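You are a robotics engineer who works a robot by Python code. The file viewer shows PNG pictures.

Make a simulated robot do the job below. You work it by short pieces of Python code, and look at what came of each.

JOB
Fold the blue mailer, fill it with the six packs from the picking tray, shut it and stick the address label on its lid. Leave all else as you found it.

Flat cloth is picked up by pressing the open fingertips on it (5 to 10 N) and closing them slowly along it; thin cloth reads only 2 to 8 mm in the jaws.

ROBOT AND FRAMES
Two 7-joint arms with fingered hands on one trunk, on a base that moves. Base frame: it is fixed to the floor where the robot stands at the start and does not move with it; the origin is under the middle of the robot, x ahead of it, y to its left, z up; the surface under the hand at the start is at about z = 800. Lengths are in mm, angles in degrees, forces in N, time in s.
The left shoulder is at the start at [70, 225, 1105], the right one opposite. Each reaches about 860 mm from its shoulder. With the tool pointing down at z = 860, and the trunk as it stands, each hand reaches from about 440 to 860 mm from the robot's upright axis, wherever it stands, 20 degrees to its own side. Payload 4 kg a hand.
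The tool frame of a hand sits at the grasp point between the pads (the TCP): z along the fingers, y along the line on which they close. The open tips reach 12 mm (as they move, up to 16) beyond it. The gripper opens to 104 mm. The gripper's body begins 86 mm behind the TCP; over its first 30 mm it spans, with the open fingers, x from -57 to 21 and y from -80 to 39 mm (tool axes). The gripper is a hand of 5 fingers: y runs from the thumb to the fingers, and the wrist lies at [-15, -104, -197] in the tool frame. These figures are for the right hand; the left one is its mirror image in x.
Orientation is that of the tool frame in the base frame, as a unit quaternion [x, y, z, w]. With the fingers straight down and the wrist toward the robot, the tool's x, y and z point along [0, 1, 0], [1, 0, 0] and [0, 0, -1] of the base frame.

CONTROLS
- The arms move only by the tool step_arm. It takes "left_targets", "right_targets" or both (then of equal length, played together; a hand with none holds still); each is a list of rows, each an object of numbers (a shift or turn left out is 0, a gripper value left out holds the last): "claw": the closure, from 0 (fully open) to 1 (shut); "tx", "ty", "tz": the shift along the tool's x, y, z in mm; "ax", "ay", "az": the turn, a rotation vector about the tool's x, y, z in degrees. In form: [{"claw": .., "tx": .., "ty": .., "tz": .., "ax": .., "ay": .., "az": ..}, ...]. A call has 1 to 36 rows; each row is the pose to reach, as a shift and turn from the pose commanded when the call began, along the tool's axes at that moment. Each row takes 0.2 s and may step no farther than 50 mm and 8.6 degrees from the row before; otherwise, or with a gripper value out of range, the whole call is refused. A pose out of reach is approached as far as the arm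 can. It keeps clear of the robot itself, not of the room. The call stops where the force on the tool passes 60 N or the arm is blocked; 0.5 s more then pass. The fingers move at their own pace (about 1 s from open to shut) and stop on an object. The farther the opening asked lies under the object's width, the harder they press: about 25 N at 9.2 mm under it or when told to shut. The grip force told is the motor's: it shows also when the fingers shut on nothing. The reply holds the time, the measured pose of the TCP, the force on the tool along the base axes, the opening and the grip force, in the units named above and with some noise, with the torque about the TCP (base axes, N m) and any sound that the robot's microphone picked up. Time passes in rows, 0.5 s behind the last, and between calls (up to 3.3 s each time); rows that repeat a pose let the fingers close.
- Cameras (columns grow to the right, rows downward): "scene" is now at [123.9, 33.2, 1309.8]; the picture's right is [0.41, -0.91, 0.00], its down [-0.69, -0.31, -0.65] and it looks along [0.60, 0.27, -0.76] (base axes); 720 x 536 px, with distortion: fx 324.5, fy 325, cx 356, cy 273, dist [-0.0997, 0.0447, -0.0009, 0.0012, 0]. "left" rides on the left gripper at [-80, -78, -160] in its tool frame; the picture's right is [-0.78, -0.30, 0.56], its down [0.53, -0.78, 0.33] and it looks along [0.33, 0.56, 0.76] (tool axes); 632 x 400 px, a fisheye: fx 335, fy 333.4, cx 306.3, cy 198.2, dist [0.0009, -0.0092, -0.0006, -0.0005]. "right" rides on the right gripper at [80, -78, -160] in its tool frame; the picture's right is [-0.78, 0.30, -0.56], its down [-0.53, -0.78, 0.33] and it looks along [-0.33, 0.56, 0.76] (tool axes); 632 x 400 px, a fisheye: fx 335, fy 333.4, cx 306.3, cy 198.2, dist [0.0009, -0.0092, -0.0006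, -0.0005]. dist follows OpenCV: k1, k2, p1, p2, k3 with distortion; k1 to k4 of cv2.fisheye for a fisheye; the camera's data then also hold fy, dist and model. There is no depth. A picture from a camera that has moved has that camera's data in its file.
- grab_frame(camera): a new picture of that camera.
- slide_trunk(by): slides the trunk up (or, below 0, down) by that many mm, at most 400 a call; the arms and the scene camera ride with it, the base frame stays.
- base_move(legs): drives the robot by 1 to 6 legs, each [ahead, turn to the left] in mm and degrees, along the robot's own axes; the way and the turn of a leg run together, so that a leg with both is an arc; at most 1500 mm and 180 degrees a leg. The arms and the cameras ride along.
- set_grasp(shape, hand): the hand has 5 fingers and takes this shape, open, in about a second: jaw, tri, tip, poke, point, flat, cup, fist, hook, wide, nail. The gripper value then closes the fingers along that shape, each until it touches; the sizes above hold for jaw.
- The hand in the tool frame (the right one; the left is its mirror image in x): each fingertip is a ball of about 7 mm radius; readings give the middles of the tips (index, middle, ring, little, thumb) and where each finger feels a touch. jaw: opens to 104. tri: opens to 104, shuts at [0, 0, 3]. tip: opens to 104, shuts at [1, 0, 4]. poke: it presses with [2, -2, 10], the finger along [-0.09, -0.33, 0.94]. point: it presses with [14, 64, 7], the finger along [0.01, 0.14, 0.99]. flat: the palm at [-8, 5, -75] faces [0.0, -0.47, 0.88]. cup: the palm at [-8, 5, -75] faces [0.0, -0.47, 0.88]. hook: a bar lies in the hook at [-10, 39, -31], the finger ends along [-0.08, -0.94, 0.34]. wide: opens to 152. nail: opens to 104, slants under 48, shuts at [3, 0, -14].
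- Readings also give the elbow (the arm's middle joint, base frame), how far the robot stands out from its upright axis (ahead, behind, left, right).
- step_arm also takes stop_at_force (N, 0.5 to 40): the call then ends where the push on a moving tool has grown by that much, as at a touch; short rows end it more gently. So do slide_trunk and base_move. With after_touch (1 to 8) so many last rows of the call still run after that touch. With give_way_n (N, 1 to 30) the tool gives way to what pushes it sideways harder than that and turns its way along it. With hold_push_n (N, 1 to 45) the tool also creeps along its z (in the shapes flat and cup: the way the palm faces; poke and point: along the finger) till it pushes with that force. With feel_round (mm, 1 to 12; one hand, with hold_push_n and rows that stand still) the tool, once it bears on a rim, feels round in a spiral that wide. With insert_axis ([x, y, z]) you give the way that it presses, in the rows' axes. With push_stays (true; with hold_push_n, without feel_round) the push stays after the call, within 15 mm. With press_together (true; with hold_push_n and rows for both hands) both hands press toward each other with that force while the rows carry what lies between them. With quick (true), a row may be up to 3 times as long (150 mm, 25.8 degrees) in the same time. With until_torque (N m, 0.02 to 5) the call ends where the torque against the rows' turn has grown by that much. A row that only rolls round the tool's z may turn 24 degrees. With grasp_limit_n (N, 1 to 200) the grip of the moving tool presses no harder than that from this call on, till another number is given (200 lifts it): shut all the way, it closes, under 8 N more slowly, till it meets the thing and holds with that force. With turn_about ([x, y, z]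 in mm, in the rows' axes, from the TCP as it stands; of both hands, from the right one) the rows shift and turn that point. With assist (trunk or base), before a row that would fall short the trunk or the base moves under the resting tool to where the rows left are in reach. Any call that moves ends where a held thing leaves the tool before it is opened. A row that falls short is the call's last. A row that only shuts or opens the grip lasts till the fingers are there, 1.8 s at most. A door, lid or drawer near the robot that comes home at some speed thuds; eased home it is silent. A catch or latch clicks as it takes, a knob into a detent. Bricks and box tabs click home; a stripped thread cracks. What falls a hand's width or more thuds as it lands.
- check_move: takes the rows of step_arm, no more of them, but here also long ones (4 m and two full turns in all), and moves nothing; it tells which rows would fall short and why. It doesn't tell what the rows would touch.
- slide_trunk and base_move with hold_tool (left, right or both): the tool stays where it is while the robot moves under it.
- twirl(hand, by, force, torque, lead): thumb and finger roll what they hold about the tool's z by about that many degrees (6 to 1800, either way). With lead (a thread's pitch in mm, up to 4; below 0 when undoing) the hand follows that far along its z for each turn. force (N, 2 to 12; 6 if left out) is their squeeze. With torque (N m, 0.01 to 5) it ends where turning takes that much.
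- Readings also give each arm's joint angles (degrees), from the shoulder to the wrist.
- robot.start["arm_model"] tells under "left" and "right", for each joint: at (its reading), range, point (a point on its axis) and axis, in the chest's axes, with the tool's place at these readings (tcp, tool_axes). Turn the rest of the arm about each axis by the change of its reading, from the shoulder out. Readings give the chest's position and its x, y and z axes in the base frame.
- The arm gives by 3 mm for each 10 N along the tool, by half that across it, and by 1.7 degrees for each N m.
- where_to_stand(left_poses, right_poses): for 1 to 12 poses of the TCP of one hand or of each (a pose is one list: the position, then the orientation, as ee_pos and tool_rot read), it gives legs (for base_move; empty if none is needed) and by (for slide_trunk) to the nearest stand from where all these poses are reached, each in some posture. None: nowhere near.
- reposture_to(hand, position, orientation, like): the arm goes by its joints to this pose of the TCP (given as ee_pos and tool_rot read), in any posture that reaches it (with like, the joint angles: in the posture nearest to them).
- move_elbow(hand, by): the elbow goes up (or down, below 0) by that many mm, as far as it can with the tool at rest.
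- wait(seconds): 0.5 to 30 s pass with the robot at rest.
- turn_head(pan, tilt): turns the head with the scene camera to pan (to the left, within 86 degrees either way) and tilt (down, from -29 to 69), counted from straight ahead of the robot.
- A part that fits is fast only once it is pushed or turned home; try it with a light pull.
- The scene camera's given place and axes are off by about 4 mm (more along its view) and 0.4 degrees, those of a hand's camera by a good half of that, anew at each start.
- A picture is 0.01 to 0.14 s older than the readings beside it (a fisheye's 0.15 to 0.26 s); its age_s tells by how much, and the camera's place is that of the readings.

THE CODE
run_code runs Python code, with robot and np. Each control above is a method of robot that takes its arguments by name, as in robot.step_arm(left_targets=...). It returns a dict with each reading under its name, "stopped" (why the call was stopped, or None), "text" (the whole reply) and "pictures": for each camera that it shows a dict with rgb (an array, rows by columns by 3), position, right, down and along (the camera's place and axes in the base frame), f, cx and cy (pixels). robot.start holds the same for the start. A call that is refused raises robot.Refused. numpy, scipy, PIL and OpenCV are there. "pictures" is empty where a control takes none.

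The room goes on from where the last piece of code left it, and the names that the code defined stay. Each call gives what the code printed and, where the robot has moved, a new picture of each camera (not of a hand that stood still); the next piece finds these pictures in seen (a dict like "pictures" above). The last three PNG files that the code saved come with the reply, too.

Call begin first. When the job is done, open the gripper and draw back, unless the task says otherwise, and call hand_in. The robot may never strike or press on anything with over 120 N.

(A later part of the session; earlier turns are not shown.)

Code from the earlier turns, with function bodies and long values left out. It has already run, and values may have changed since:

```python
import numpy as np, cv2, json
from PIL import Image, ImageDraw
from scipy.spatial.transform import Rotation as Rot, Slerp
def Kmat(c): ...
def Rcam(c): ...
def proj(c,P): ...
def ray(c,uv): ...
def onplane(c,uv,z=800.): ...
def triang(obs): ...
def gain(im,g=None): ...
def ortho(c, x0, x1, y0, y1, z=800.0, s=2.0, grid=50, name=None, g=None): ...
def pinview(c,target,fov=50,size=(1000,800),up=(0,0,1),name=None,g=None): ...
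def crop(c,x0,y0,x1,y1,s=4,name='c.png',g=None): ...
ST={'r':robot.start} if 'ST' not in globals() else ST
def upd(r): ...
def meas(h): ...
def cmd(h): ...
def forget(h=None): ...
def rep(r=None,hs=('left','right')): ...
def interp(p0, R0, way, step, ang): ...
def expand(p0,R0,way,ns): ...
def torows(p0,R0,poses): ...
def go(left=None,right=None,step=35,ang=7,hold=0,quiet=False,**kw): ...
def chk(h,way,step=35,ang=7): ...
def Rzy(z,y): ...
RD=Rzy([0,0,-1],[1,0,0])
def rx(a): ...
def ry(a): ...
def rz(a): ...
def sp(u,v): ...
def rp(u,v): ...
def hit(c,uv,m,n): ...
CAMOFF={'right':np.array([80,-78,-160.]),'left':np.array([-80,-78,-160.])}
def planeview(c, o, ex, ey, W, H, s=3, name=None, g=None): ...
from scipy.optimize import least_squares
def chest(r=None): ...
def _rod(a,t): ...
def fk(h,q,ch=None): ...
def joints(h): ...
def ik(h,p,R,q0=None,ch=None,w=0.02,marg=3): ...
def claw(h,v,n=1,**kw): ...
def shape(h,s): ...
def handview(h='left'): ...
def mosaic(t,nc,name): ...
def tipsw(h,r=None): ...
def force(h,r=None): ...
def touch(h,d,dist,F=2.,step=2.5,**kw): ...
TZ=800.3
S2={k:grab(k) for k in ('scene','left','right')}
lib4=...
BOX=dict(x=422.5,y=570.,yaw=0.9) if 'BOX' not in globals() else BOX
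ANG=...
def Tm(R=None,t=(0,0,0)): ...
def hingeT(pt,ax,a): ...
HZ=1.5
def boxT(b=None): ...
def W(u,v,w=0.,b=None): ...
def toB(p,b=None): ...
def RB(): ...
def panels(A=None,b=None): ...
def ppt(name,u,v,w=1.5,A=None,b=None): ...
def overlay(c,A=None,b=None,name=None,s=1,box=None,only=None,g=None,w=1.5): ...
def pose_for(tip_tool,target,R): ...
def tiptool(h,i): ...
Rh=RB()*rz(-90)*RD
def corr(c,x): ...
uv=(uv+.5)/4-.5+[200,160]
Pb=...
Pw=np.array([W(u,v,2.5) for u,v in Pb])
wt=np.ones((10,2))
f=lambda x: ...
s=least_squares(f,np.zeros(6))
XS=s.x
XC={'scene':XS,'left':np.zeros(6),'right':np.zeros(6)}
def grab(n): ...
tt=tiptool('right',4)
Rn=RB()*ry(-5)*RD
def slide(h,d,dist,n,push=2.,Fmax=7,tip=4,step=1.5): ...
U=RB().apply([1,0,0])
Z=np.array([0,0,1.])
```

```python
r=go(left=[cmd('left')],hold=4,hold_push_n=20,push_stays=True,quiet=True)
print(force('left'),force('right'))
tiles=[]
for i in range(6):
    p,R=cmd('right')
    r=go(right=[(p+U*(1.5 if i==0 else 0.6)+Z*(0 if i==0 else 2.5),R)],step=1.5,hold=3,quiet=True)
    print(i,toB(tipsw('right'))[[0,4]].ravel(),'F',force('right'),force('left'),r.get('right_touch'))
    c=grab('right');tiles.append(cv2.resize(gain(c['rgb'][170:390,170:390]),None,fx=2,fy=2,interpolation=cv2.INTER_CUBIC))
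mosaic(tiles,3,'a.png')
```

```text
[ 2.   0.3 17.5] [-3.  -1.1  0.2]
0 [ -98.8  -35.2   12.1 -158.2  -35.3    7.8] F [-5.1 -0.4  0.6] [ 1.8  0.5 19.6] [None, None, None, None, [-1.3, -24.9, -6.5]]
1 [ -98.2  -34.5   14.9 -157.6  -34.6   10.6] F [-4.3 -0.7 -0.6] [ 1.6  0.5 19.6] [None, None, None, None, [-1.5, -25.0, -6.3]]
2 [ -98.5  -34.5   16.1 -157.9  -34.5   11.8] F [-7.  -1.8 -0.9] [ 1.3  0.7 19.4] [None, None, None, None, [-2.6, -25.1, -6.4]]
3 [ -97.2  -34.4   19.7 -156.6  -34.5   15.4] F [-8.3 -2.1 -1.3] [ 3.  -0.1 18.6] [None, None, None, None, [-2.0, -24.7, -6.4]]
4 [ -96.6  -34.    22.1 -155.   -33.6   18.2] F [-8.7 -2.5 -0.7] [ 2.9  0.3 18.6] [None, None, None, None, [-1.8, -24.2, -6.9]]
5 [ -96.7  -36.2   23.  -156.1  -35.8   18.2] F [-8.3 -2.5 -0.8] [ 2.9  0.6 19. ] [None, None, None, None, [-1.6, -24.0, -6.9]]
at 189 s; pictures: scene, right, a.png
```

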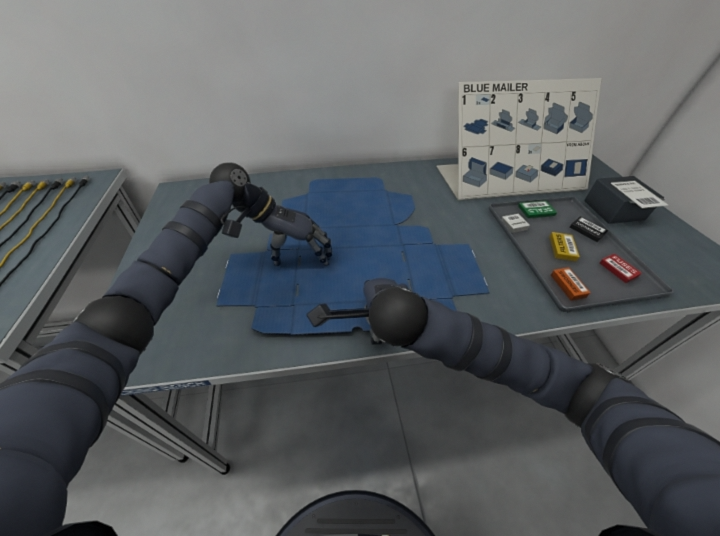

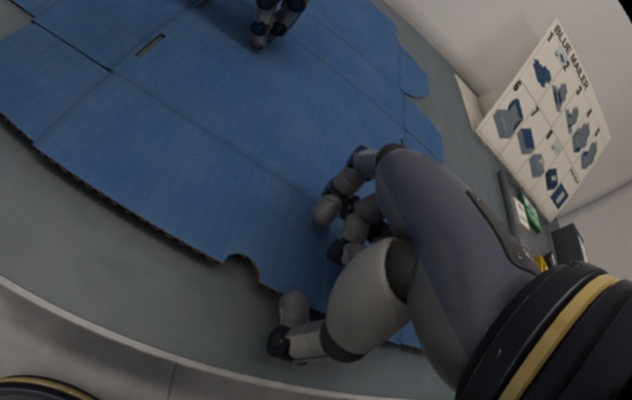

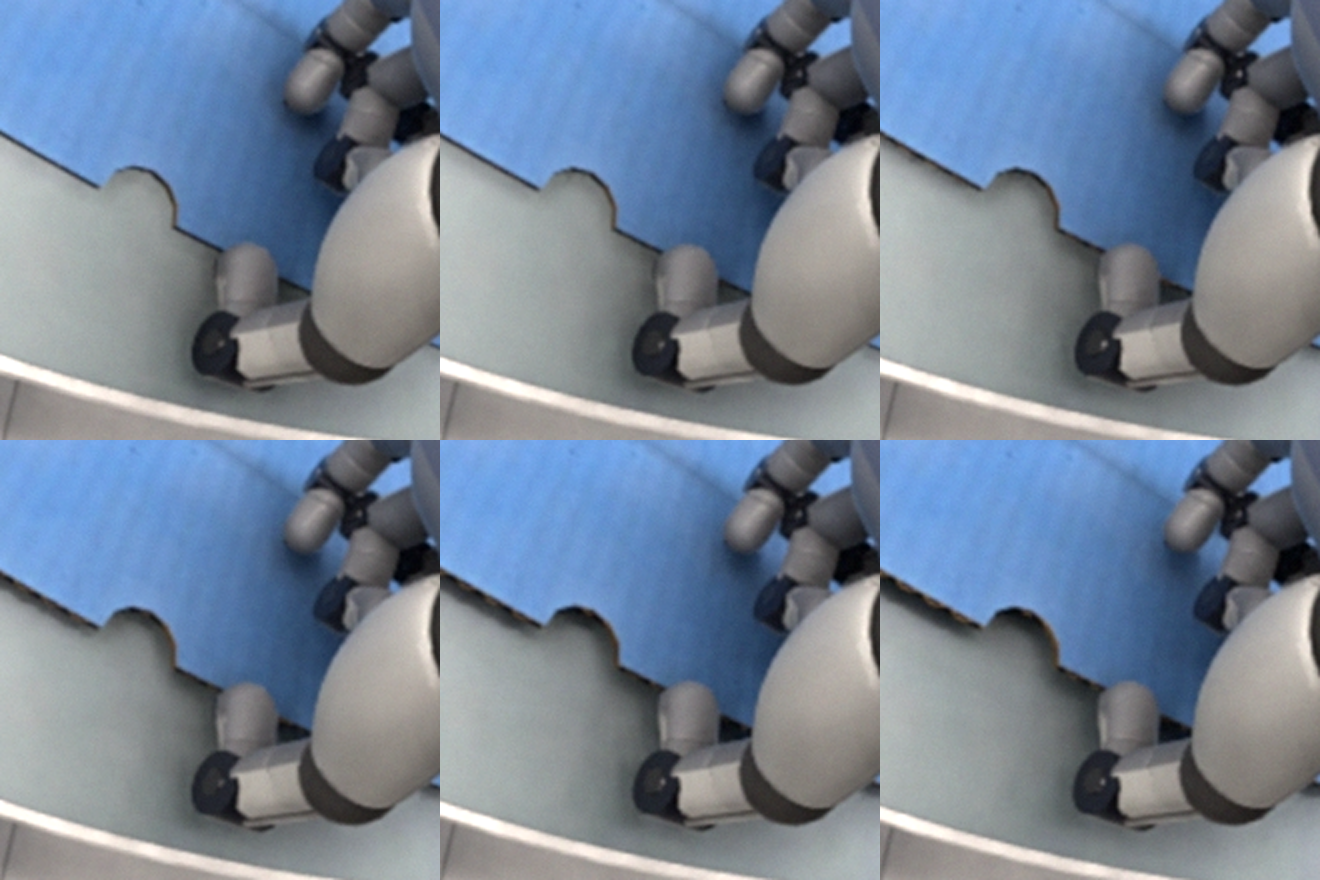

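```python
lib5=r'''
from scipy.spatial import cKDTree
from scipy import ndimage as ndi
def blueness(c):
    f=cv2.GaussianBlur(c['rgb'].astype(np.float32),(0,0),0.7)+1
    return (f[...,2]-f[...,0])/(f[...,2]+f[...,0]), f.mean(2)
def edgepts(c,thr=0.2):
    b,l=blueness(c);m=b>thr
    core=ndi.binary_opening(b>thr+0.06,iterations=1)
    m=m&ndi.binary_dilation(core,iterations=3)
    P=[]
    d=(m[:,1:]!=m[:,:-1]);y,x=np.nonzero(d);t=(thr-b[y,x])/(b[y,x+1]-b[y,x]+1e-9);P.append(np.c_[x+np.clip(t,0,1),y])
    d=(m[1:]!=m[:-1]);y,x=np.nonzero(d);t=(thr-b[y,x])/(b[y+1,x]-b[y,x]+1e-9);P.append(np.c_[x,y+np.clip(t,0,1)])
    return np.vstack(P)
def modelpts(A=None,b=None,ds=2.,only=None):
    out=[]
    for k,(T,pl) in panels(A,b).items():
        if only and k not in only: continue
        Q=np.array([[u,v,1.5,1] for u,v in pl])@T.T;Q=np.vstack([Q,Q[:1]])[:,:3]
        pl2=list(pl)+[pl[0]]
        out+=[np.linspace(Q[i],Q[i+1],max(2,int(np.hypot(pl2[i+1][0]-pl2[i][0],pl2[i+1][1]-pl2[i][1])/ds))) for i in range(len(pl))]
    return np.vstack(out)
def fit(cams,keys=('x','y','yaw'),scales=(5,2.5,1.2),commit=True,thr=0.2):
    E=[edgepts(c,thr) for c in cams]
    def un(x):
        A=dict(ANG);b=dict(BOX)
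        for k,v in zip(keys,x): (A if k in ANG else b)[k]=float(v)
        return A,b
    x=np.array([ANG[k] if k in ANG else BOX.get(k,0) for k in keys],float)
    for sc in scales:
      for it in range(4):
        M=modelpts(*un(x));sel=[]
        for c,e in zip(cams,E):
            uv=proj(c,M);d,i=cKDTree(uv).query(e);ok=d<sc*3
            i=i[ok];t=uv[np.minimum(i+1,len(uv)-1)]-uv[np.maximum(i-1,0)];nn=np.c_[-t[:,1],t[:,0]]/(np.linalg.norm(t,axis=1,keepdims=True)+1e-9)
            sel.append((e[ok],i,nn))
        x0=x.copy()
        def f(x):
            M=modelpts(*un(x))
            return np.concatenate([((proj(c,M[i])-e)*nn).sum(1) for c,(e,i,nn) in zip(cams,sel)]+[(x-x0)*0.05])
        s=least_squares(f,x,loss='cauchy',f_scale=sc,max_nfev=4,diff_step=None);x=s.x
    if commit:
        A,b=un(x);ANG.update(A);BOX.update(b)
    print('fit',{k:round(float(v),1) for k,v in zip(keys,x)},'n',[len(a[0]) for a in sel],'med %.2f'%np.median(abs(s.fun)))
    return x
def grabs(*ns): return [grab(n) for n in (ns or ('scene','left','right'))]
def sbox(c,m=25):
    uv=proj(c,modelpts(ds=30));H,Wd=c['rgb'].shape[:2]
    return (int(max(0,uv[:,0].min()-m)),int(max(0,uv[:,1].min()-m)),int(min(Wd,uv[:,0].max()+m)),int(min(H,uv[:,1].max()+m)))
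def show(cs,ov=True):
    c=cs[0];bx=sbox(c);s=min(5,1300/(bx[2]-bx[0]),1000/(bx[3]-bx[1]))
    overlay(c,name='a.png',s=s,box=bx,only=None if ov else ['none'])
    if len(cs)>1: mosaic([overlay(c,s=1.7 if len(cs)>2 else 2,only=None if ov else ['none']) for c in cs[1:]],1,'b.png')
'''
open('lib5.py','w').write(lib5); exec(lib5)
import time;t=time.time()
cs=grabs();ANG['F']=8
fit(cs,('x','y','yaw','F'));print(time.time()-t)
show(cs)
print(toB(tipsw('right'))[[0,4]])
```

```text
fit {'x': 428.9, 'y': 569.3, 'yaw': 2.7, 'F': 6.2} n [976, 1881, 1066] med 0.50
8.148987770080566
[[-104.2  -32.2   23. ]
 [-163.5  -30.    18.2]]
at 191 s; pictures: a.png, b.png
```

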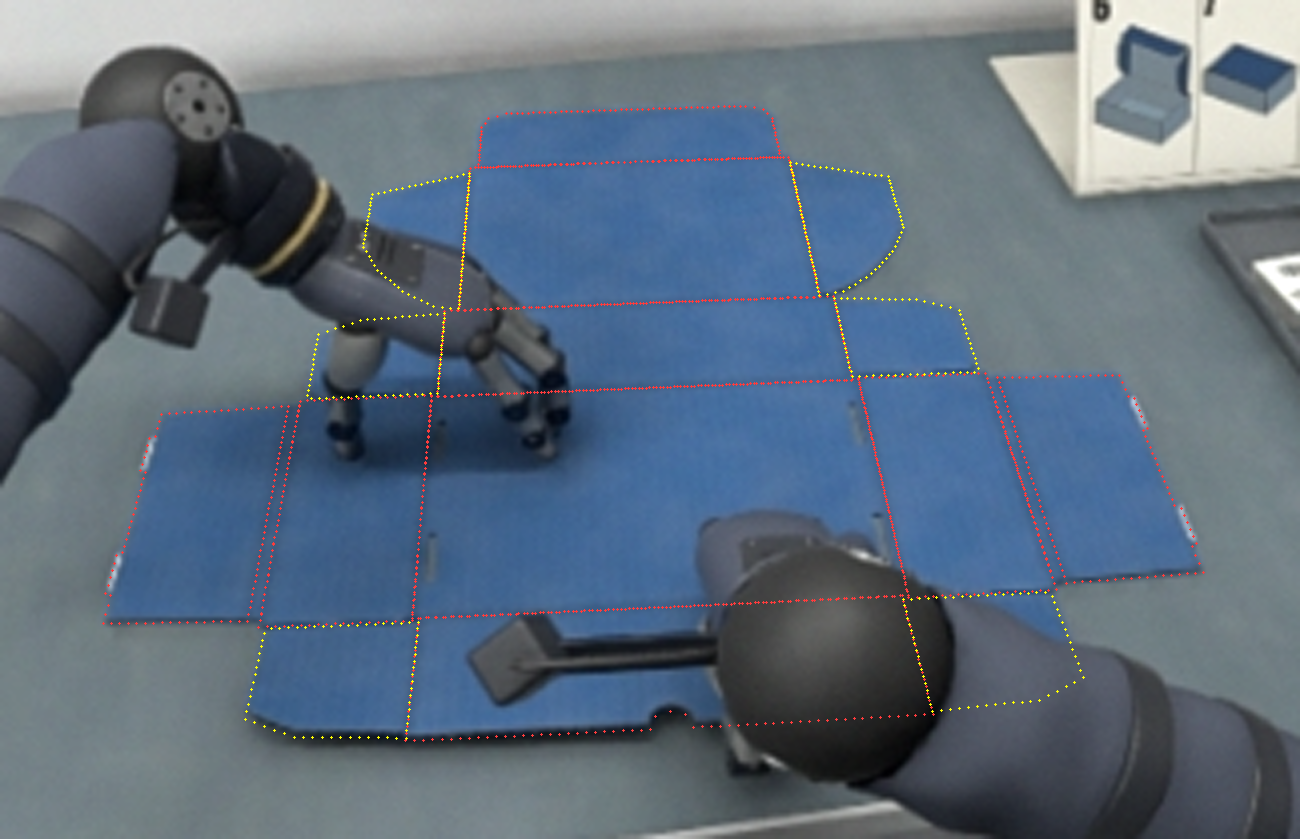

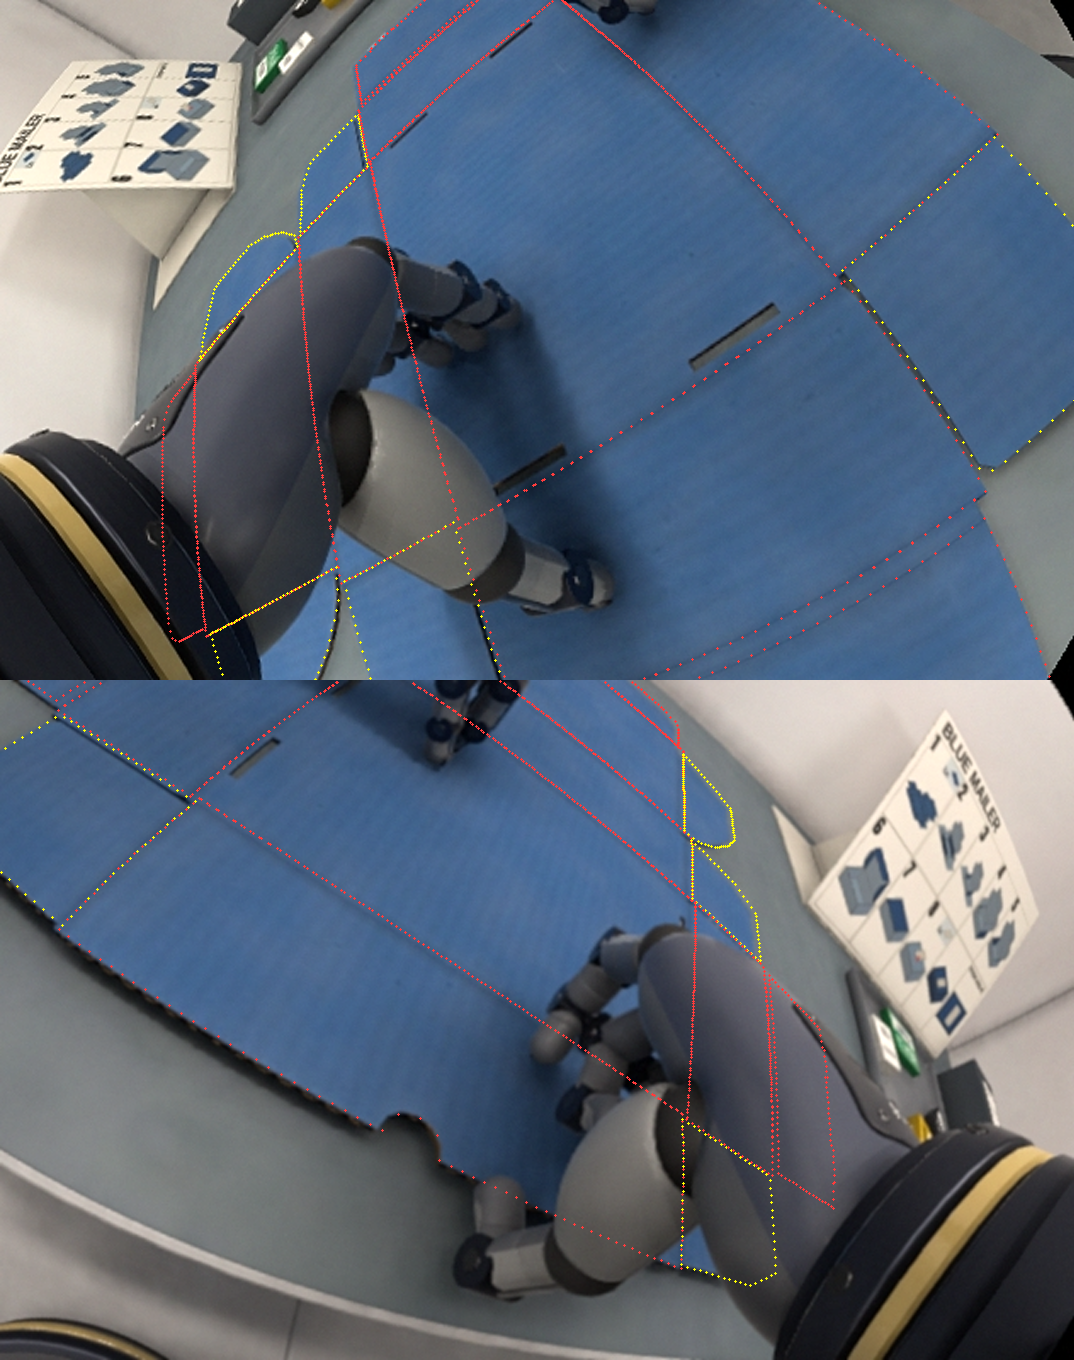

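```python
def axes(): return RB().apply([1,0,0]),RB().apply([0,1,0])
U,V=axes()
NAILT=np.array([-2,-24.3,-6.7])
hp=W(-80.7,0,1.5)
p0,R0=cmd('right');c0=p0+R0.apply(NAILT);print(toB(c0),toB(meas('right')[0]+meas('right')[1].apply(NAILT)))
for a in (8,16,24,34):
    Ra=Rot.from_rotvec(np.radians(a)*V);Rt=Rot.from_rotvec(np.radians(a*.5)*V)*R0
    cpt=hp+Ra.apply(c0-hp)
    r=go(right=[(pose_for(NAILT,cpt,Rt),Rt)],step=3,hold=2,quiet=True)
    m_=meas('right');print(a,toB(m_[0]+m_[1].apply(NAILT)),'F',force('right'),force('left'),r.get('right_touch'))
    if np.linalg.norm(force('right'))>14: break
cs=grabs();ANG['F']=40;fit(cs,('x','y','yaw','F'));show(cs)
```

```text
[-155.1  -31.9   12.5] [-157.2  -33.2   10.9]
8 [-150.3  -30.6   23.2] F [-0.2 -0.1 -0. ] [ 2.8  0.  19.9] None
16 [-146.5  -30.5   32.6] F [ 0.1  0.3 -0.4] [ 2.4  0.6 20.8] None
24 [-140.6  -31.    40.7] F [-0.   0.1 -0.2] [ 2.3 -0.2 20.2] None
34 [-134.4  -30.6   51.6] F [-0.1 -0.1  0.1] [ 1.7  0.3 20.3] None
fit {'x': 428.6, 'y': 566.4, 'yaw': 2.7, 'F': 36.3} n [659, 1619, 597] med 0.87
at 200 s; pictures: scene, right, a.png, b.png
```

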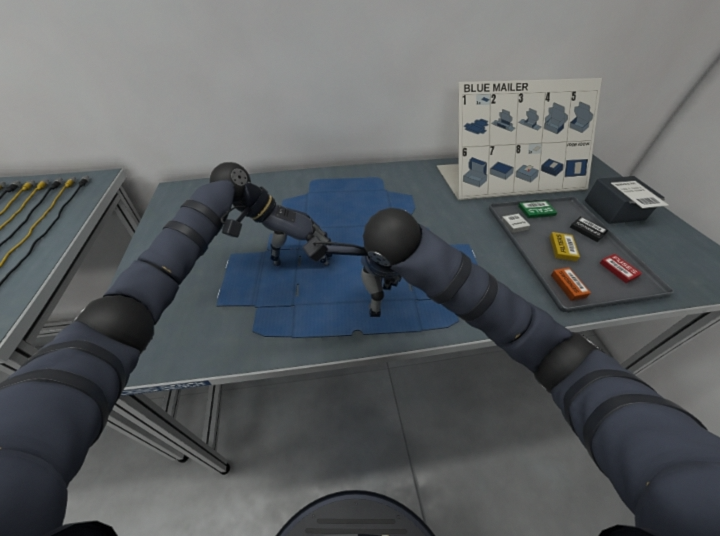

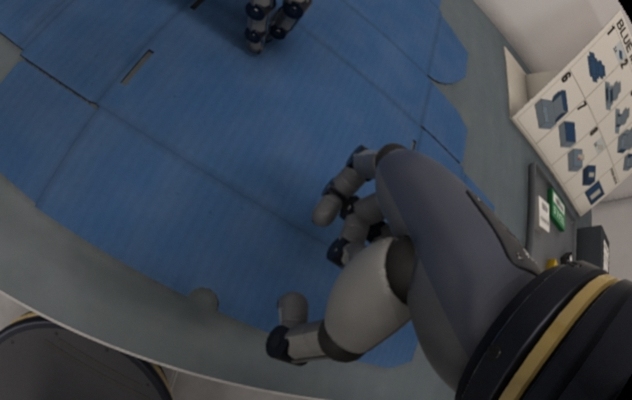

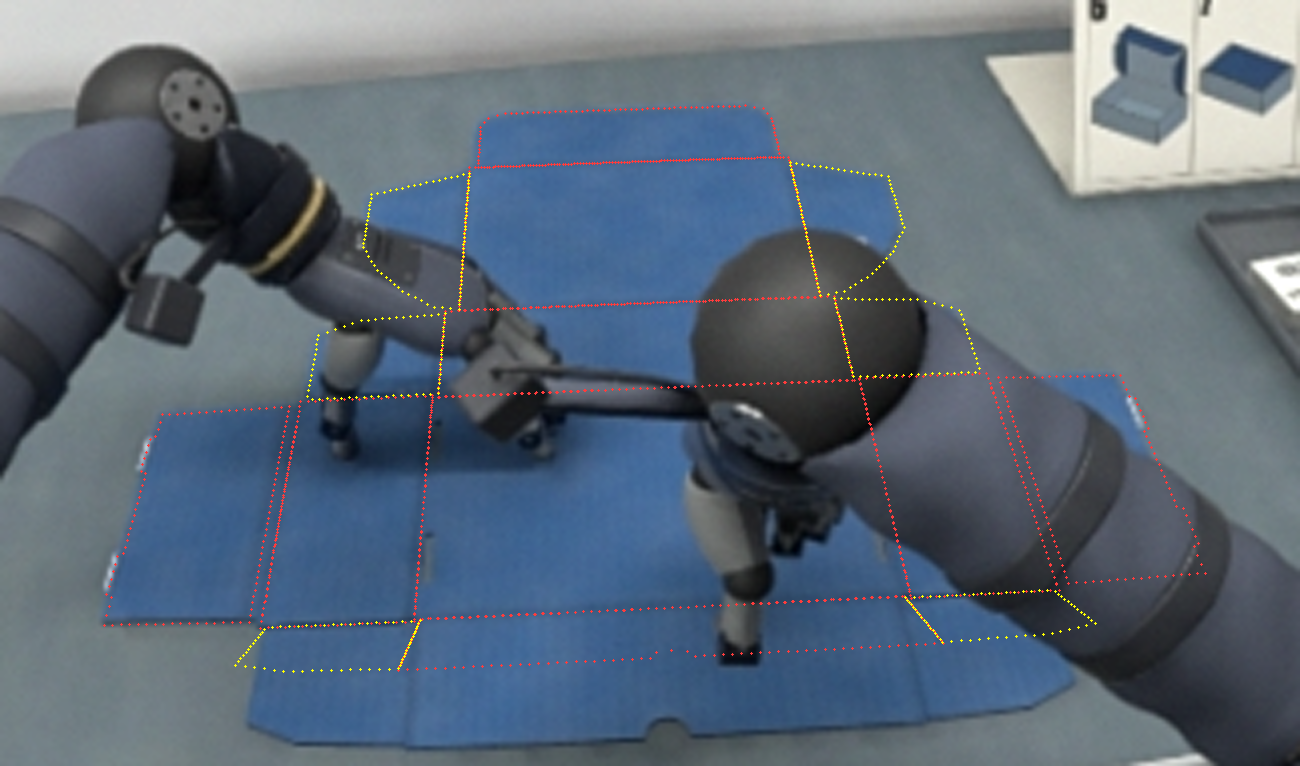

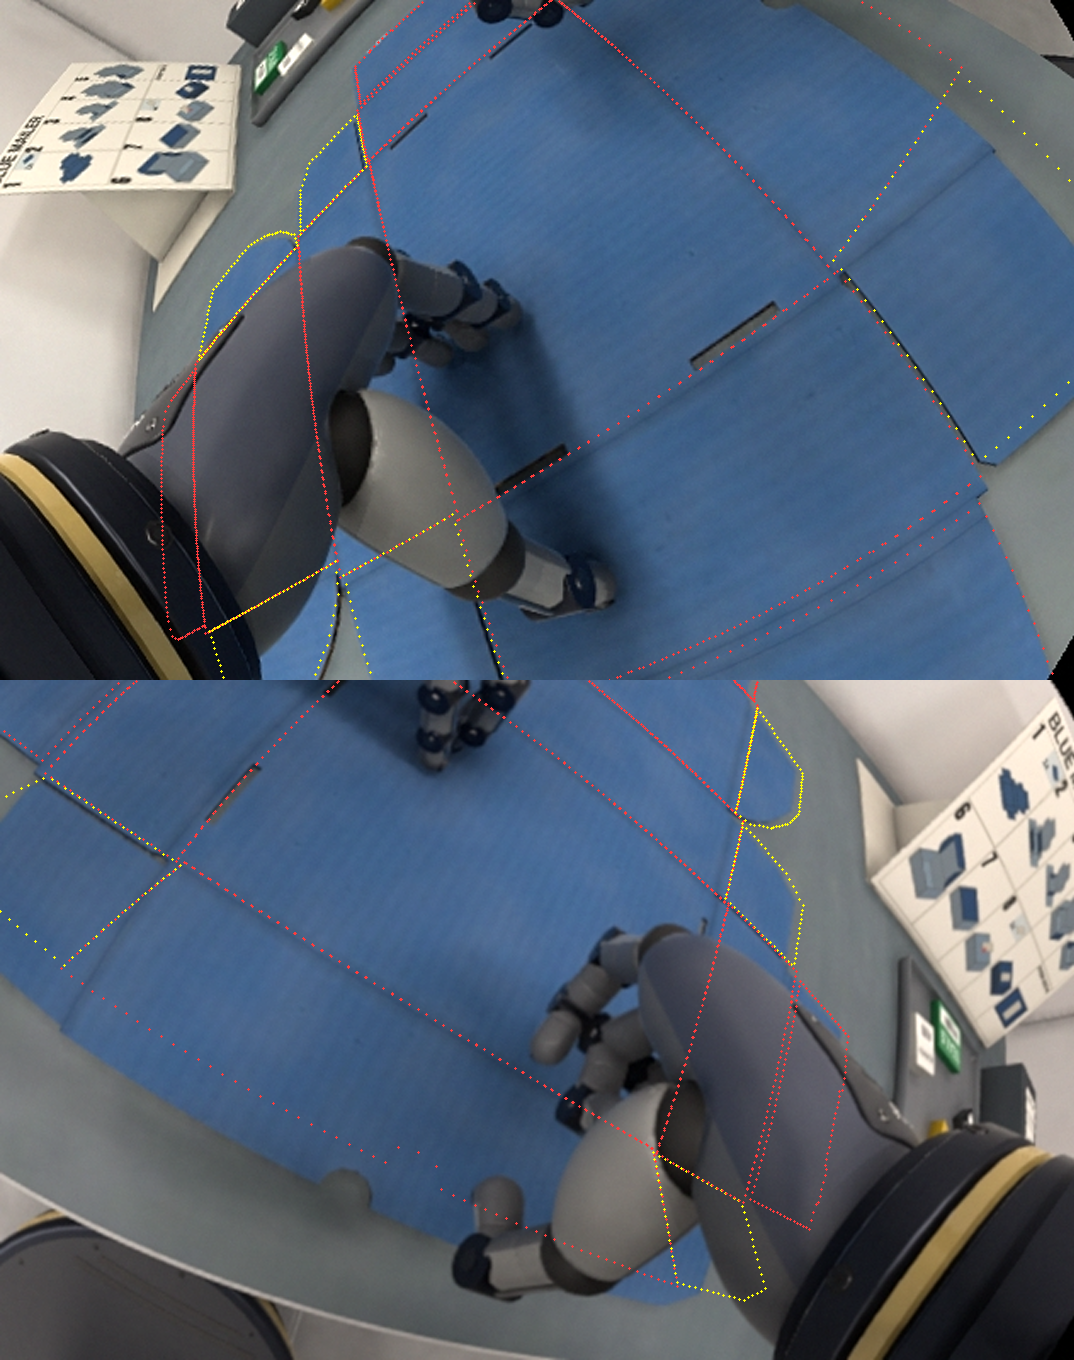

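```python
ANG['F']=0;BOX.update(x=428.9,y=569.3,yaw=2.7)
r=go(right=[(np.array([300,440,950.]),rz(30)*RD)],quiet=True)
p,R=meas('left');forget('left');r=go(left=[(p+[0,0,40],R)],quiet=True)
Rl=rz(-70)*ry(-20)*RD;pl=np.array([420,660,1000.])
M=Rl.as_matrix();camL=pl+M@CAMOFF['left'];d=M@np.array([-.27,.36,.89]);d/=np.linalg.norm(d);print(camL,d*100)
tgt=camL+d*115
best=[]
for a in range(0,360,15):
    xr=-d;t1=np.cross(xr,[0,0,1]);t1/=np.linalg.norm(t1);t2=np.cross(xr,t1)
    zr=np.cos(np.radians(a))*t1+np.sin(np.radians(a))*t2;Rr=Rzy(zr,np.cross(zr,xr))
    pr=pose_for([0,0,-12],tgt,Rr);q,e=ik('right',pr,Rr)
    if e<1: print(a,q,fk('right',q)[2][[3,5]].ravel(),pr+Rr.apply(CAMOFF['right']));best.append((a,pr,Rr))
```

```text
[ 301.   752.9 1123.7] [ -3.4 -69.8 -71.5]
0 [  43.9  -14.2  -81.8   89.7  -82.4 -112.   111.5] [116.5 443.  888.2 115.2 745.8 957.6] [ 154.7  791.4 1044.1]
15 [  48.3   -9.5  -83.2  102.7  -65.8 -112.   108.7] [137.8 417.  900.8  92.7 710.1 993.6] [ 138.2  762.9 1072.8]
30 [  53.2   -5.   -81.6  113.5  -47.1 -111.8  108.6] [ 159.1  391.2  920.1   84.1  671.  1032.2] [ 132.7  732.  1103.2]
45 [  47.4   -3.2  -70.6  121.5  -35.1 -103.3   99.9] [ 141.4  379.7  895.8   90.   631.4 1070.6] [ 138.5  700.9 1133.2]
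60 [ 44.3  -2.9 -58.9 125.7 -17.7 -99.1  91.2] [ 132.2  376.6  885.4  109.9  593.8 1106.3] [ 155.4  671.7 1161. ]
75 [ 45.2  -2.3 -48.2 125.6   3.3 -98.5  85.5] [ 138.1  371.2  890.9  142.6  560.9 1136.9] [ 182.1  646.3 1184.5]
90 [ 48.5  -0.6 -40.1 121.1  24.9 -98.1  82.2] [ 152.1  359.2  906.3  185.7  534.9 1160.2] [ 216.8  626.6 1202.1]
105 [ 52.7   1.7 -35.7 113.   45.1 -96.6  78.8] [ 167.3  344.5  926.2  236.5  517.6 1174.7] [ 257.2  613.8 1212.7]
120 [ 56.8   2.8 -34.1 102.   62.7 -95.9  73.2] [ 180.   337.5  946.4  291.3  510.1 1179.4] [ 300.5  608.8 1215.5]
135 [ 60.2   1.2 -33.2  88.8  76.3 -98.8  65.7] [ 189.7  346.2  963.9  346.5  513.  1174. ] [ 343.7  611.9 1210.3]
150 [  63.4   -3.   -31.7   73.6   85.6 -105.4   57.9] [ 196.8  370.   981.1  398.2  526.1 1158.8] [ 384.   623.1 1197.6]
165 [  68.4   -7.1  -33.5   55.6   94.8 -112.    49.8] [ 204.8  393.8 1009.   443.1  548.4 1134.8] [ 418.5  641.4 1178.1]
180 [  84.    -8.4  -71.7   30.8  135.4 -112.    32.6] [ 218.3  408.6 1086.1  477.8  578.3 1103.9] [ 445.   665.6 1153.2]
345 [  39.1  -19.9  -76.    74.6  -99.6 -112.   117.3] [ 91.7 474.2 880.8 150.1 775.9 926.6] [ 181.2  815.6 1019.2]
at 204 s; pictures: scene, right, left
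```

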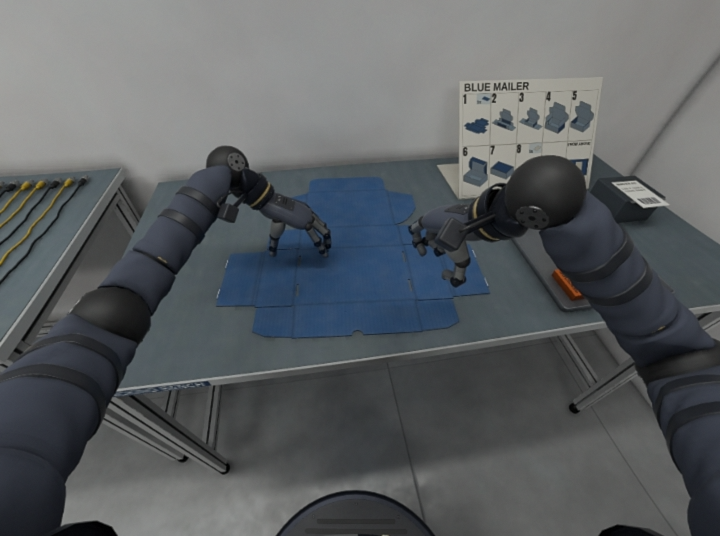

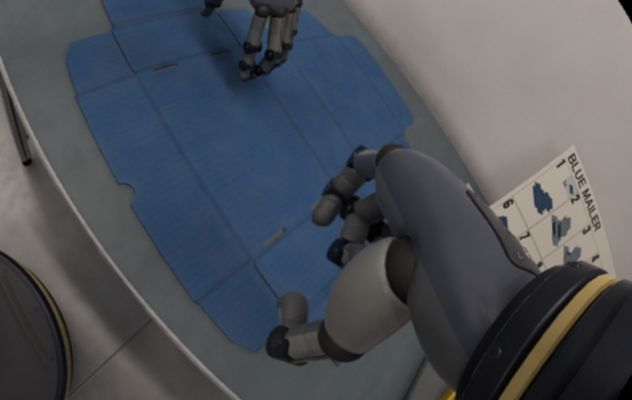

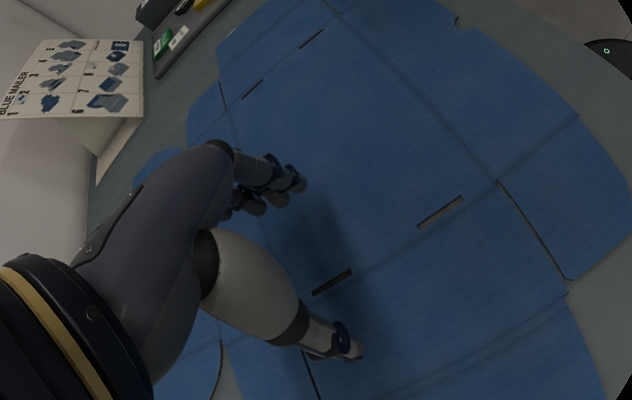

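```python
r=go(left=[(np.array([400,800,900.]),rz(-70)*RD)],quiet=True)
r=upd(robot.turn_head(pan=0,tilt=30));c=grab('scene');print(c['position'])
tgt=np.array([150,600,1190.]);d=tgt-c['position'];print(np.linalg.norm(d));d/=np.linalg.norm(d)
best={}
for a in range(0,360,15):
    xr=-d;t1=np.cross(xr,[0,0,1]);t1/=np.linalg.norm(t1);t2=np.cross(xr,t1)
    zr=np.cos(np.radians(a))*t1+np.sin(np.radians(a))*t2;Rr=Rzy(zr,np.cross(zr,xr))
    pr=pose_for([0,0,-12],tgt,Rr);q,e=ik('right',pr,Rr)
    if e<1: print(a,q,fk('right',q)[2][[3,5]].ravel(),pr+Rr.apply(CAMOFF['right']));best[a]=(pr,Rr)
```

```text
[ -36.6  570.3 1352.8]
249.3819861518903
15 [ 32.7   5.6 -14.6 137.5  80.6 -59.   33.5] [  88.7  316.5  847.3  159.4  392.9 1140. ] [  91.9  425.5 1214.2]
30 [ 43.4   6.4 -14.2 129.   92.3 -70.5  31.5] [ 134.3  311.   888.3  196.   391.9 1181.8] [ 120.6  426.  1247.1]
45 [ 53.3   5.8 -16.2 119.4 101.3 -81.5  29.4] [ 169.7  314.4  932.6  230.2  405.3 1223.5] [ 147.2  437.7 1279.7]
60 [ 62.3   3.7 -19.6 109.3 108.1 -92.4  27.4] [ 195.2  327.4  976.8  259.7  432.  1262.2] [ 169.9  459.8 1309.8]
75 [  70.1    0.1  -23.3   99.1  113.2 -103.4   25.7] [ 211.4  349.  1018.3  282.5  470.3 1295.3] [ 187.2  490.8 1335.2]
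90 [  77.8   -2.3  -29.6   89.3  119.1 -112.    22.8] [ 220.7  364.6 1061.2  297.   517.5 1320.6] [ 197.8  528.6 1354.3]
105 [  91.9    2.1  -49.4   80.1  133.4 -112.    12.1] [ 224.5  345.  1137.3  302.3  570.5 1336.3] [ 201.1  570.6 1365.8]
120 [ 113.     2.5  -80.    72.2  152.9 -112.    -7.5] [ 197.7  347.5 1245.9  297.9  625.6 1341.4] [ 196.9  614.  1368.9]
270 [  49.4  -11.7  -85.1  116.5 -103.7 -112.   146.5] [ 139.3  429.3  907.    25.4  686.  1039.8] [ -17.5  652.3 1130.1]
285 [ -9.5 -20.  -61.5 126.3  41.7  43.7  -2.6] [-144.   476.1  812.    20.   633.  1024.2] [ -20.8  610.3 1118.6]
300 [-15.2 -17.2 -54.5 135.2  36.9  20.4   6.7] [-173.7  460.1  810.8   24.4  577.9 1019.1] [ -16.6  566.9 1115.6]
at 207 s; pictures: scene, left
```

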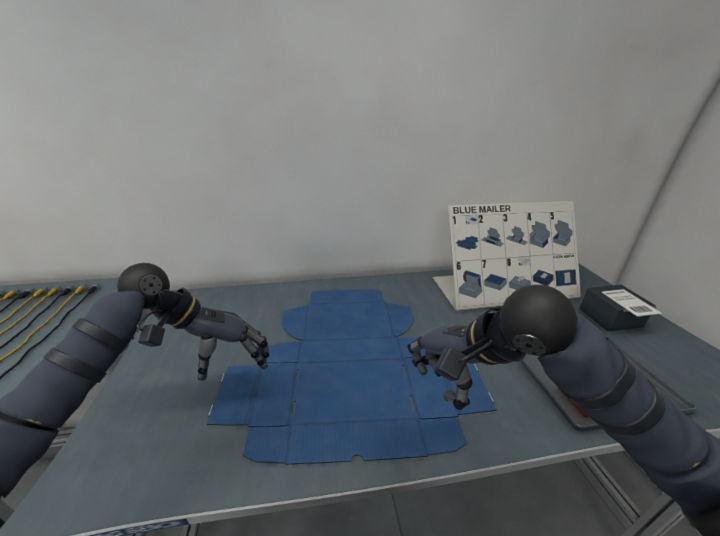

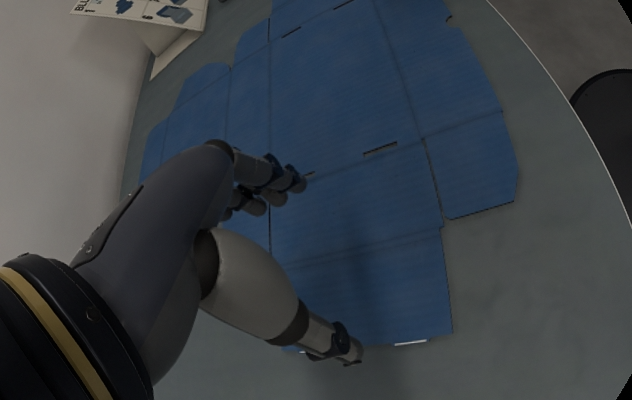

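```python
pr,Rr=best[60];pr=pr-d*45
r=go(right=[(np.array([260,520,1080.]),rz(70)*RD),(pr,Rr)],hold=2)
def nailview(h='right',n=3):
    acc=0
    for i in range(n):
        c=grab('scene');acc=acc+c['rgb'].astype(np.float32)
    c['rgb']=acc/n
    p,R=meas(h);M=R.as_matrix()
    im=planeview(c,p+M@[0,-70,-50],M[:,1],M[:,2],140,70,5,g=2.2).copy()
    for y in range(-60,61,10):
        for z in range(-40,21,10):
            cv2.circle(im,(int((y+70)*5),int((z+50)*5)),1,(255,0,0),-1)
    for i in (0,4):
        t=tiptool(h,i);cv2.circle(im,(int((t[1]+70)*5),int((t[2]+50)*5)),2,(0,255,0),-1)
    return im
tiles=[]
for v in (.3,.4,.46,.52,.6,.75):
    r=claw('right',v,n=5);im=nailview();cv2.putText(im,'%.2f'%v,(300,30),0,.8,(255,0,0),2);tiles.append(im);print(v,r['right_gripper_width'],np.array(r['right_fingertips'])[[0,4]].ravel())
mosaic(tiles,2,'a.png')
```

```text
t=211.4 stopped=None
  right p=[ 111.5  604.2 1212.9] F=[0.1 0.6 0. ] w=43.4 g=0.0
  | left_mean force: [-0.05, 0.07, -0.13]
  | right_mean force: [0.16, 0.16, 0.09]
  | right joints allow a turn about the tool's z of: [160.0, -120.0]
0.3 74.6 [ -0.4  43.1   3.9   0.  -44.5   3.1]
0.4 63.1 [  0.3  38.   -3.2  -0.1 -38.5  -4.4]
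0.46 55.6 [ -0.1  34.5  -8.5   0.1 -36.7  -9.2]
0.52 50.2 [  1.8  32.2 -12.6   0.  -33.4 -12.9]
0.6 41.1 [  0.8  28.  -14.4   2.1 -29.  -15.4]
0.75 26.6 [  1.9  20.  -13.6   1.8 -21.3 -15.6]
at 223 s; pictures: scene, right, a.png
```

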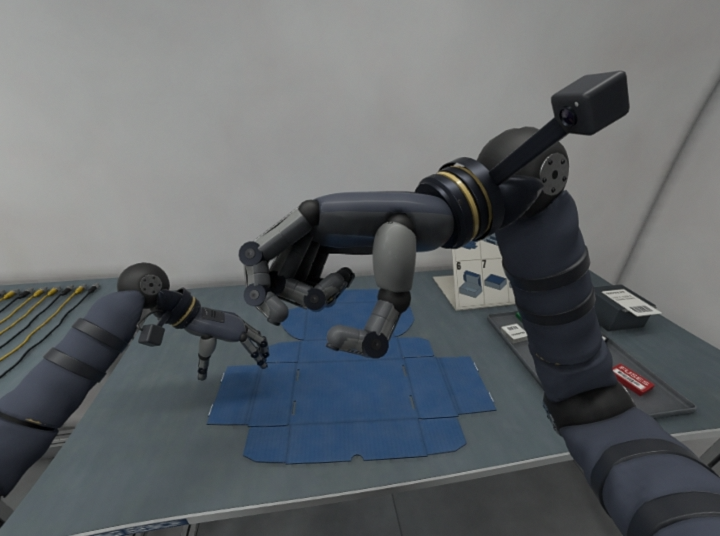

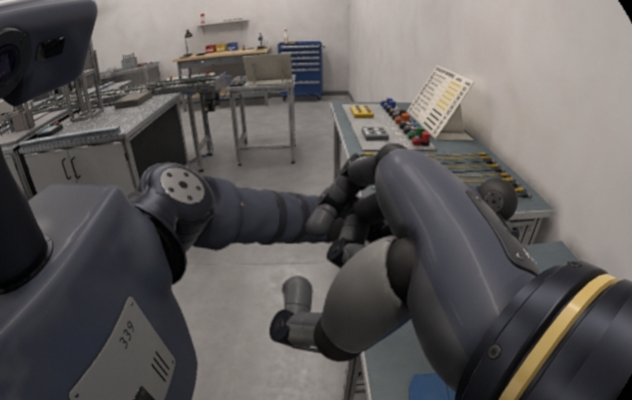

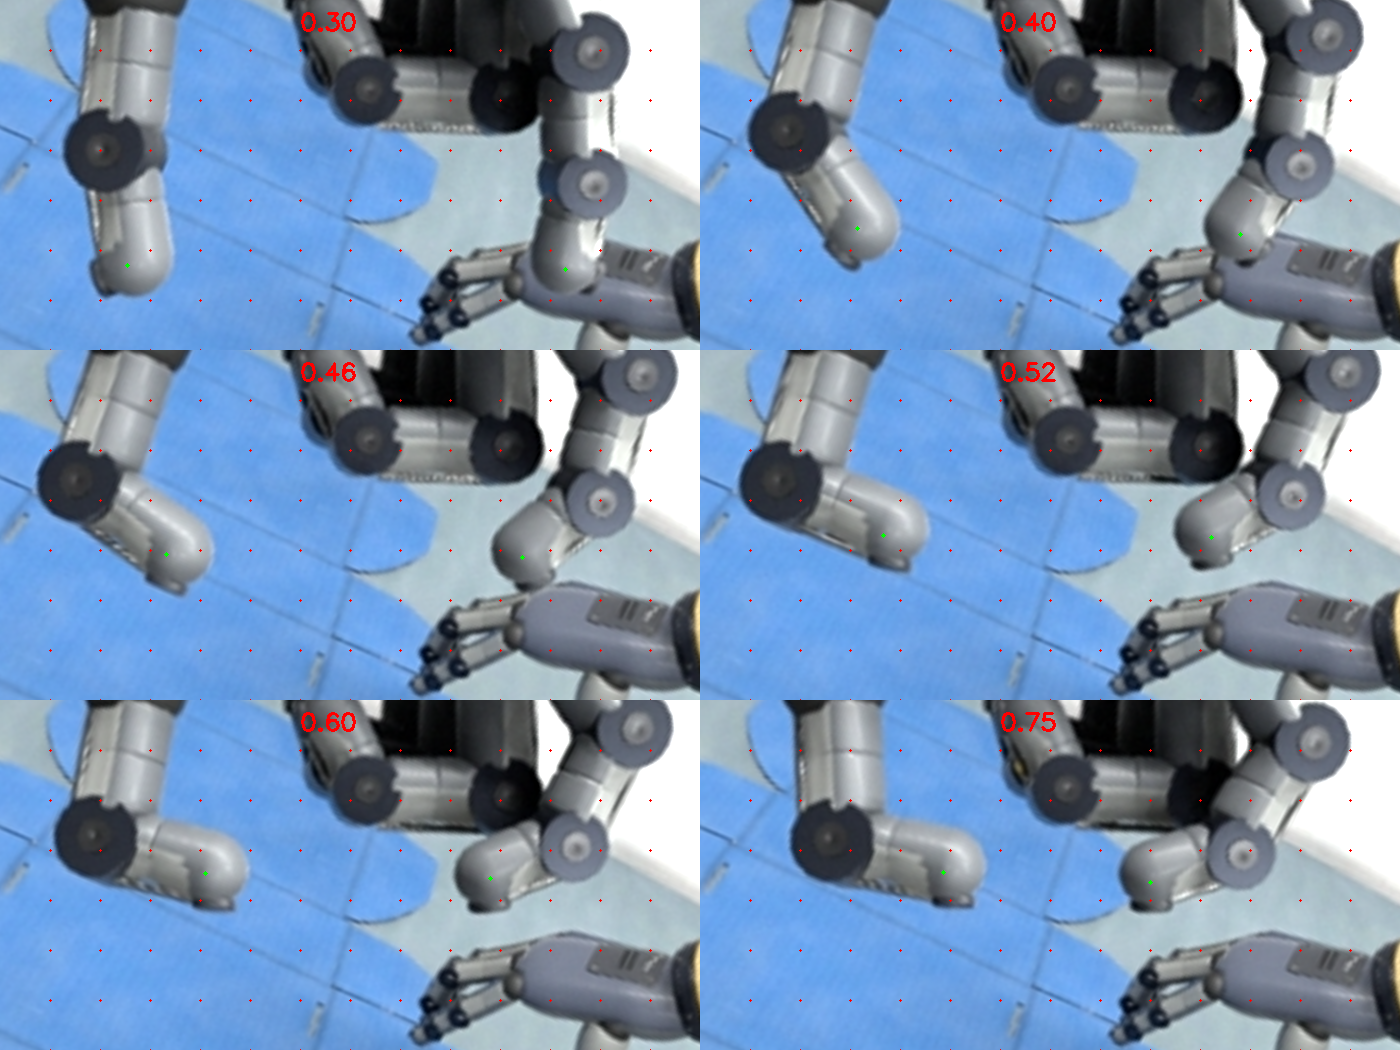

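```python
r=go(right=[(np.array([260,480,1080.]),rz(70)*RD),(np.array([300,440,950.]),rz(20)*RD)],quiet=True)
r=upd(robot.turn_head(pan=0,tilt=48))
claw('right',0.54,n=5)
def press(h,p,R,F=15,claw_=None,above=14):
    r=go(**{h:[(np.asarray(p)+Z*above,R)+((claw_,) if claw_ is not None else ())]},quiet=True)
    r=go(**{h:[(np.asarray(p)-Z*6,R)]},step=3,stop_at_force=3,quiet=True) if True else None
    r=go(**{h:[cmd(h)]},hold=6,hold_push_n=F,push_stays=True,quiet=True)
    print('press',h,toB(tipsw(h))[[0,1,4]].ravel(),ST['r'][h+'_wrist_force'])
    return r
Rh=RB()*rz(-90)*RD
go(left=[(W(35,80,70),Rh,0.0)],quiet=True)
press('left',W(35,80,14),Rh,20)
U,V=axes();tt=tiptool('right',4)
Rn=RB()*ry(-6)*RD
r=go(right=[(pose_for(tt,W(-176,-25,50),Rn),Rn),(pose_for(tt,W(-176,-25,16),Rn),Rn)],hold=2,quiet=True)
r=touch('right',[0,0,-1],15,F=2,step=1.5);print(toB(tipsw('right'))[[0,4]],r['right_fingertips'])
r=slide('right',U,3,8,push=4,Fmax=8)
crop(grab('right'),200,170,420,390,s=4,name='a.png')
```

```text
t=233.1 stopped=stopped in row 2 (left hand): the force on the tool changed by as much as was asked; the commanded pose now lies on the row's line, as far along as the tool got
  left p=[459.4 649.9 816.6] F=[0.  0.8 2.6] w=97.3 g=0.0
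  | left_touch: [-, [11.3, 61.2, 11.8], -, -, -]
  | left joints allow a turn about the tool's z of: [30.0, -150.0]
  | stopped in row 2 (left hand): the force on the tool changed by as much as was asked; the commanded pose now lies on the row's line, as far along as the tool got
press left [ 29.3  20.7   9.8  46.2  20.4  11.6  35.2 138.5  10.9] [-1.7, 4.6, 19.8]
t=239.5 stopped=stopped in row 8 (right hand): the force on the tool changed by as much as was asked; the commanded pose now lies on the row's line, as far along as the tool got
  right p=[288.3 535.7 797.2] F=[-0.1  0.4 -0.8] w=48.9 g=0.1
  | left_still pressing with: 20
  | left_touch: [-, [9.3, 61.7, 10.8], -, -, -]
  | right joints allow a turn about the tool's z of: [30.0, -250.0]
  | stopped in row 8 (right hand): the force on the tool changed by as much as was asked; the commanded pose now lies on the row's line, as far along as the tool got
[[-112.7  -25.6   14.3]
 [-174.3  -26.5    6.6]] [[1.4, 31.0, -14.2], [-9.0, -4.1, -47.2], [-24.7, -6.9, -55.3], [-35.9, -7.3, -62.1], [0.1, -31.1, -13.1]]
0 [-109.7  -25.9   13.  -171.3  -25.3    6.8] F [-1.8 -0.5  3.8] [None, None, None, None, [-1.9, -32.6, -7.3]]
1 [-106.3  -25.    14.3 -169.3  -25.     6.8] F [-1.9 -0.3  3.7] [None, None, None, None, [-2.1, -29.9, -5.6]]
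2 [-103.9  -24.3   14.7 -165.7  -24.7    8.3] F [-1.8 -0.2  3.3] [None, None, None, None, [-2.4, -33.2, -7.5]]
3 [-101.1  -25.4   14.1 -163.   -25.7    7.7] F [-3.9  0.6  3.3] [None, None, None, None, [-2.4, -29.5, -7.1]]
4 [ -98.8  -24.7   15.  -162.7  -24.9    7.9] F [-6.1 -0.3  3.3] [None, None, None, None, [-1.9, -28.8, -7.4]]
5 [ -97.8  -25.9   14.1 -160.   -26.3    7.7] F [-11.   -1.2   2.8] [None, None, None, None, [-0.6, -27.2, -6.8]]
at 247 s; pictures: scene, right, left, a.png
```

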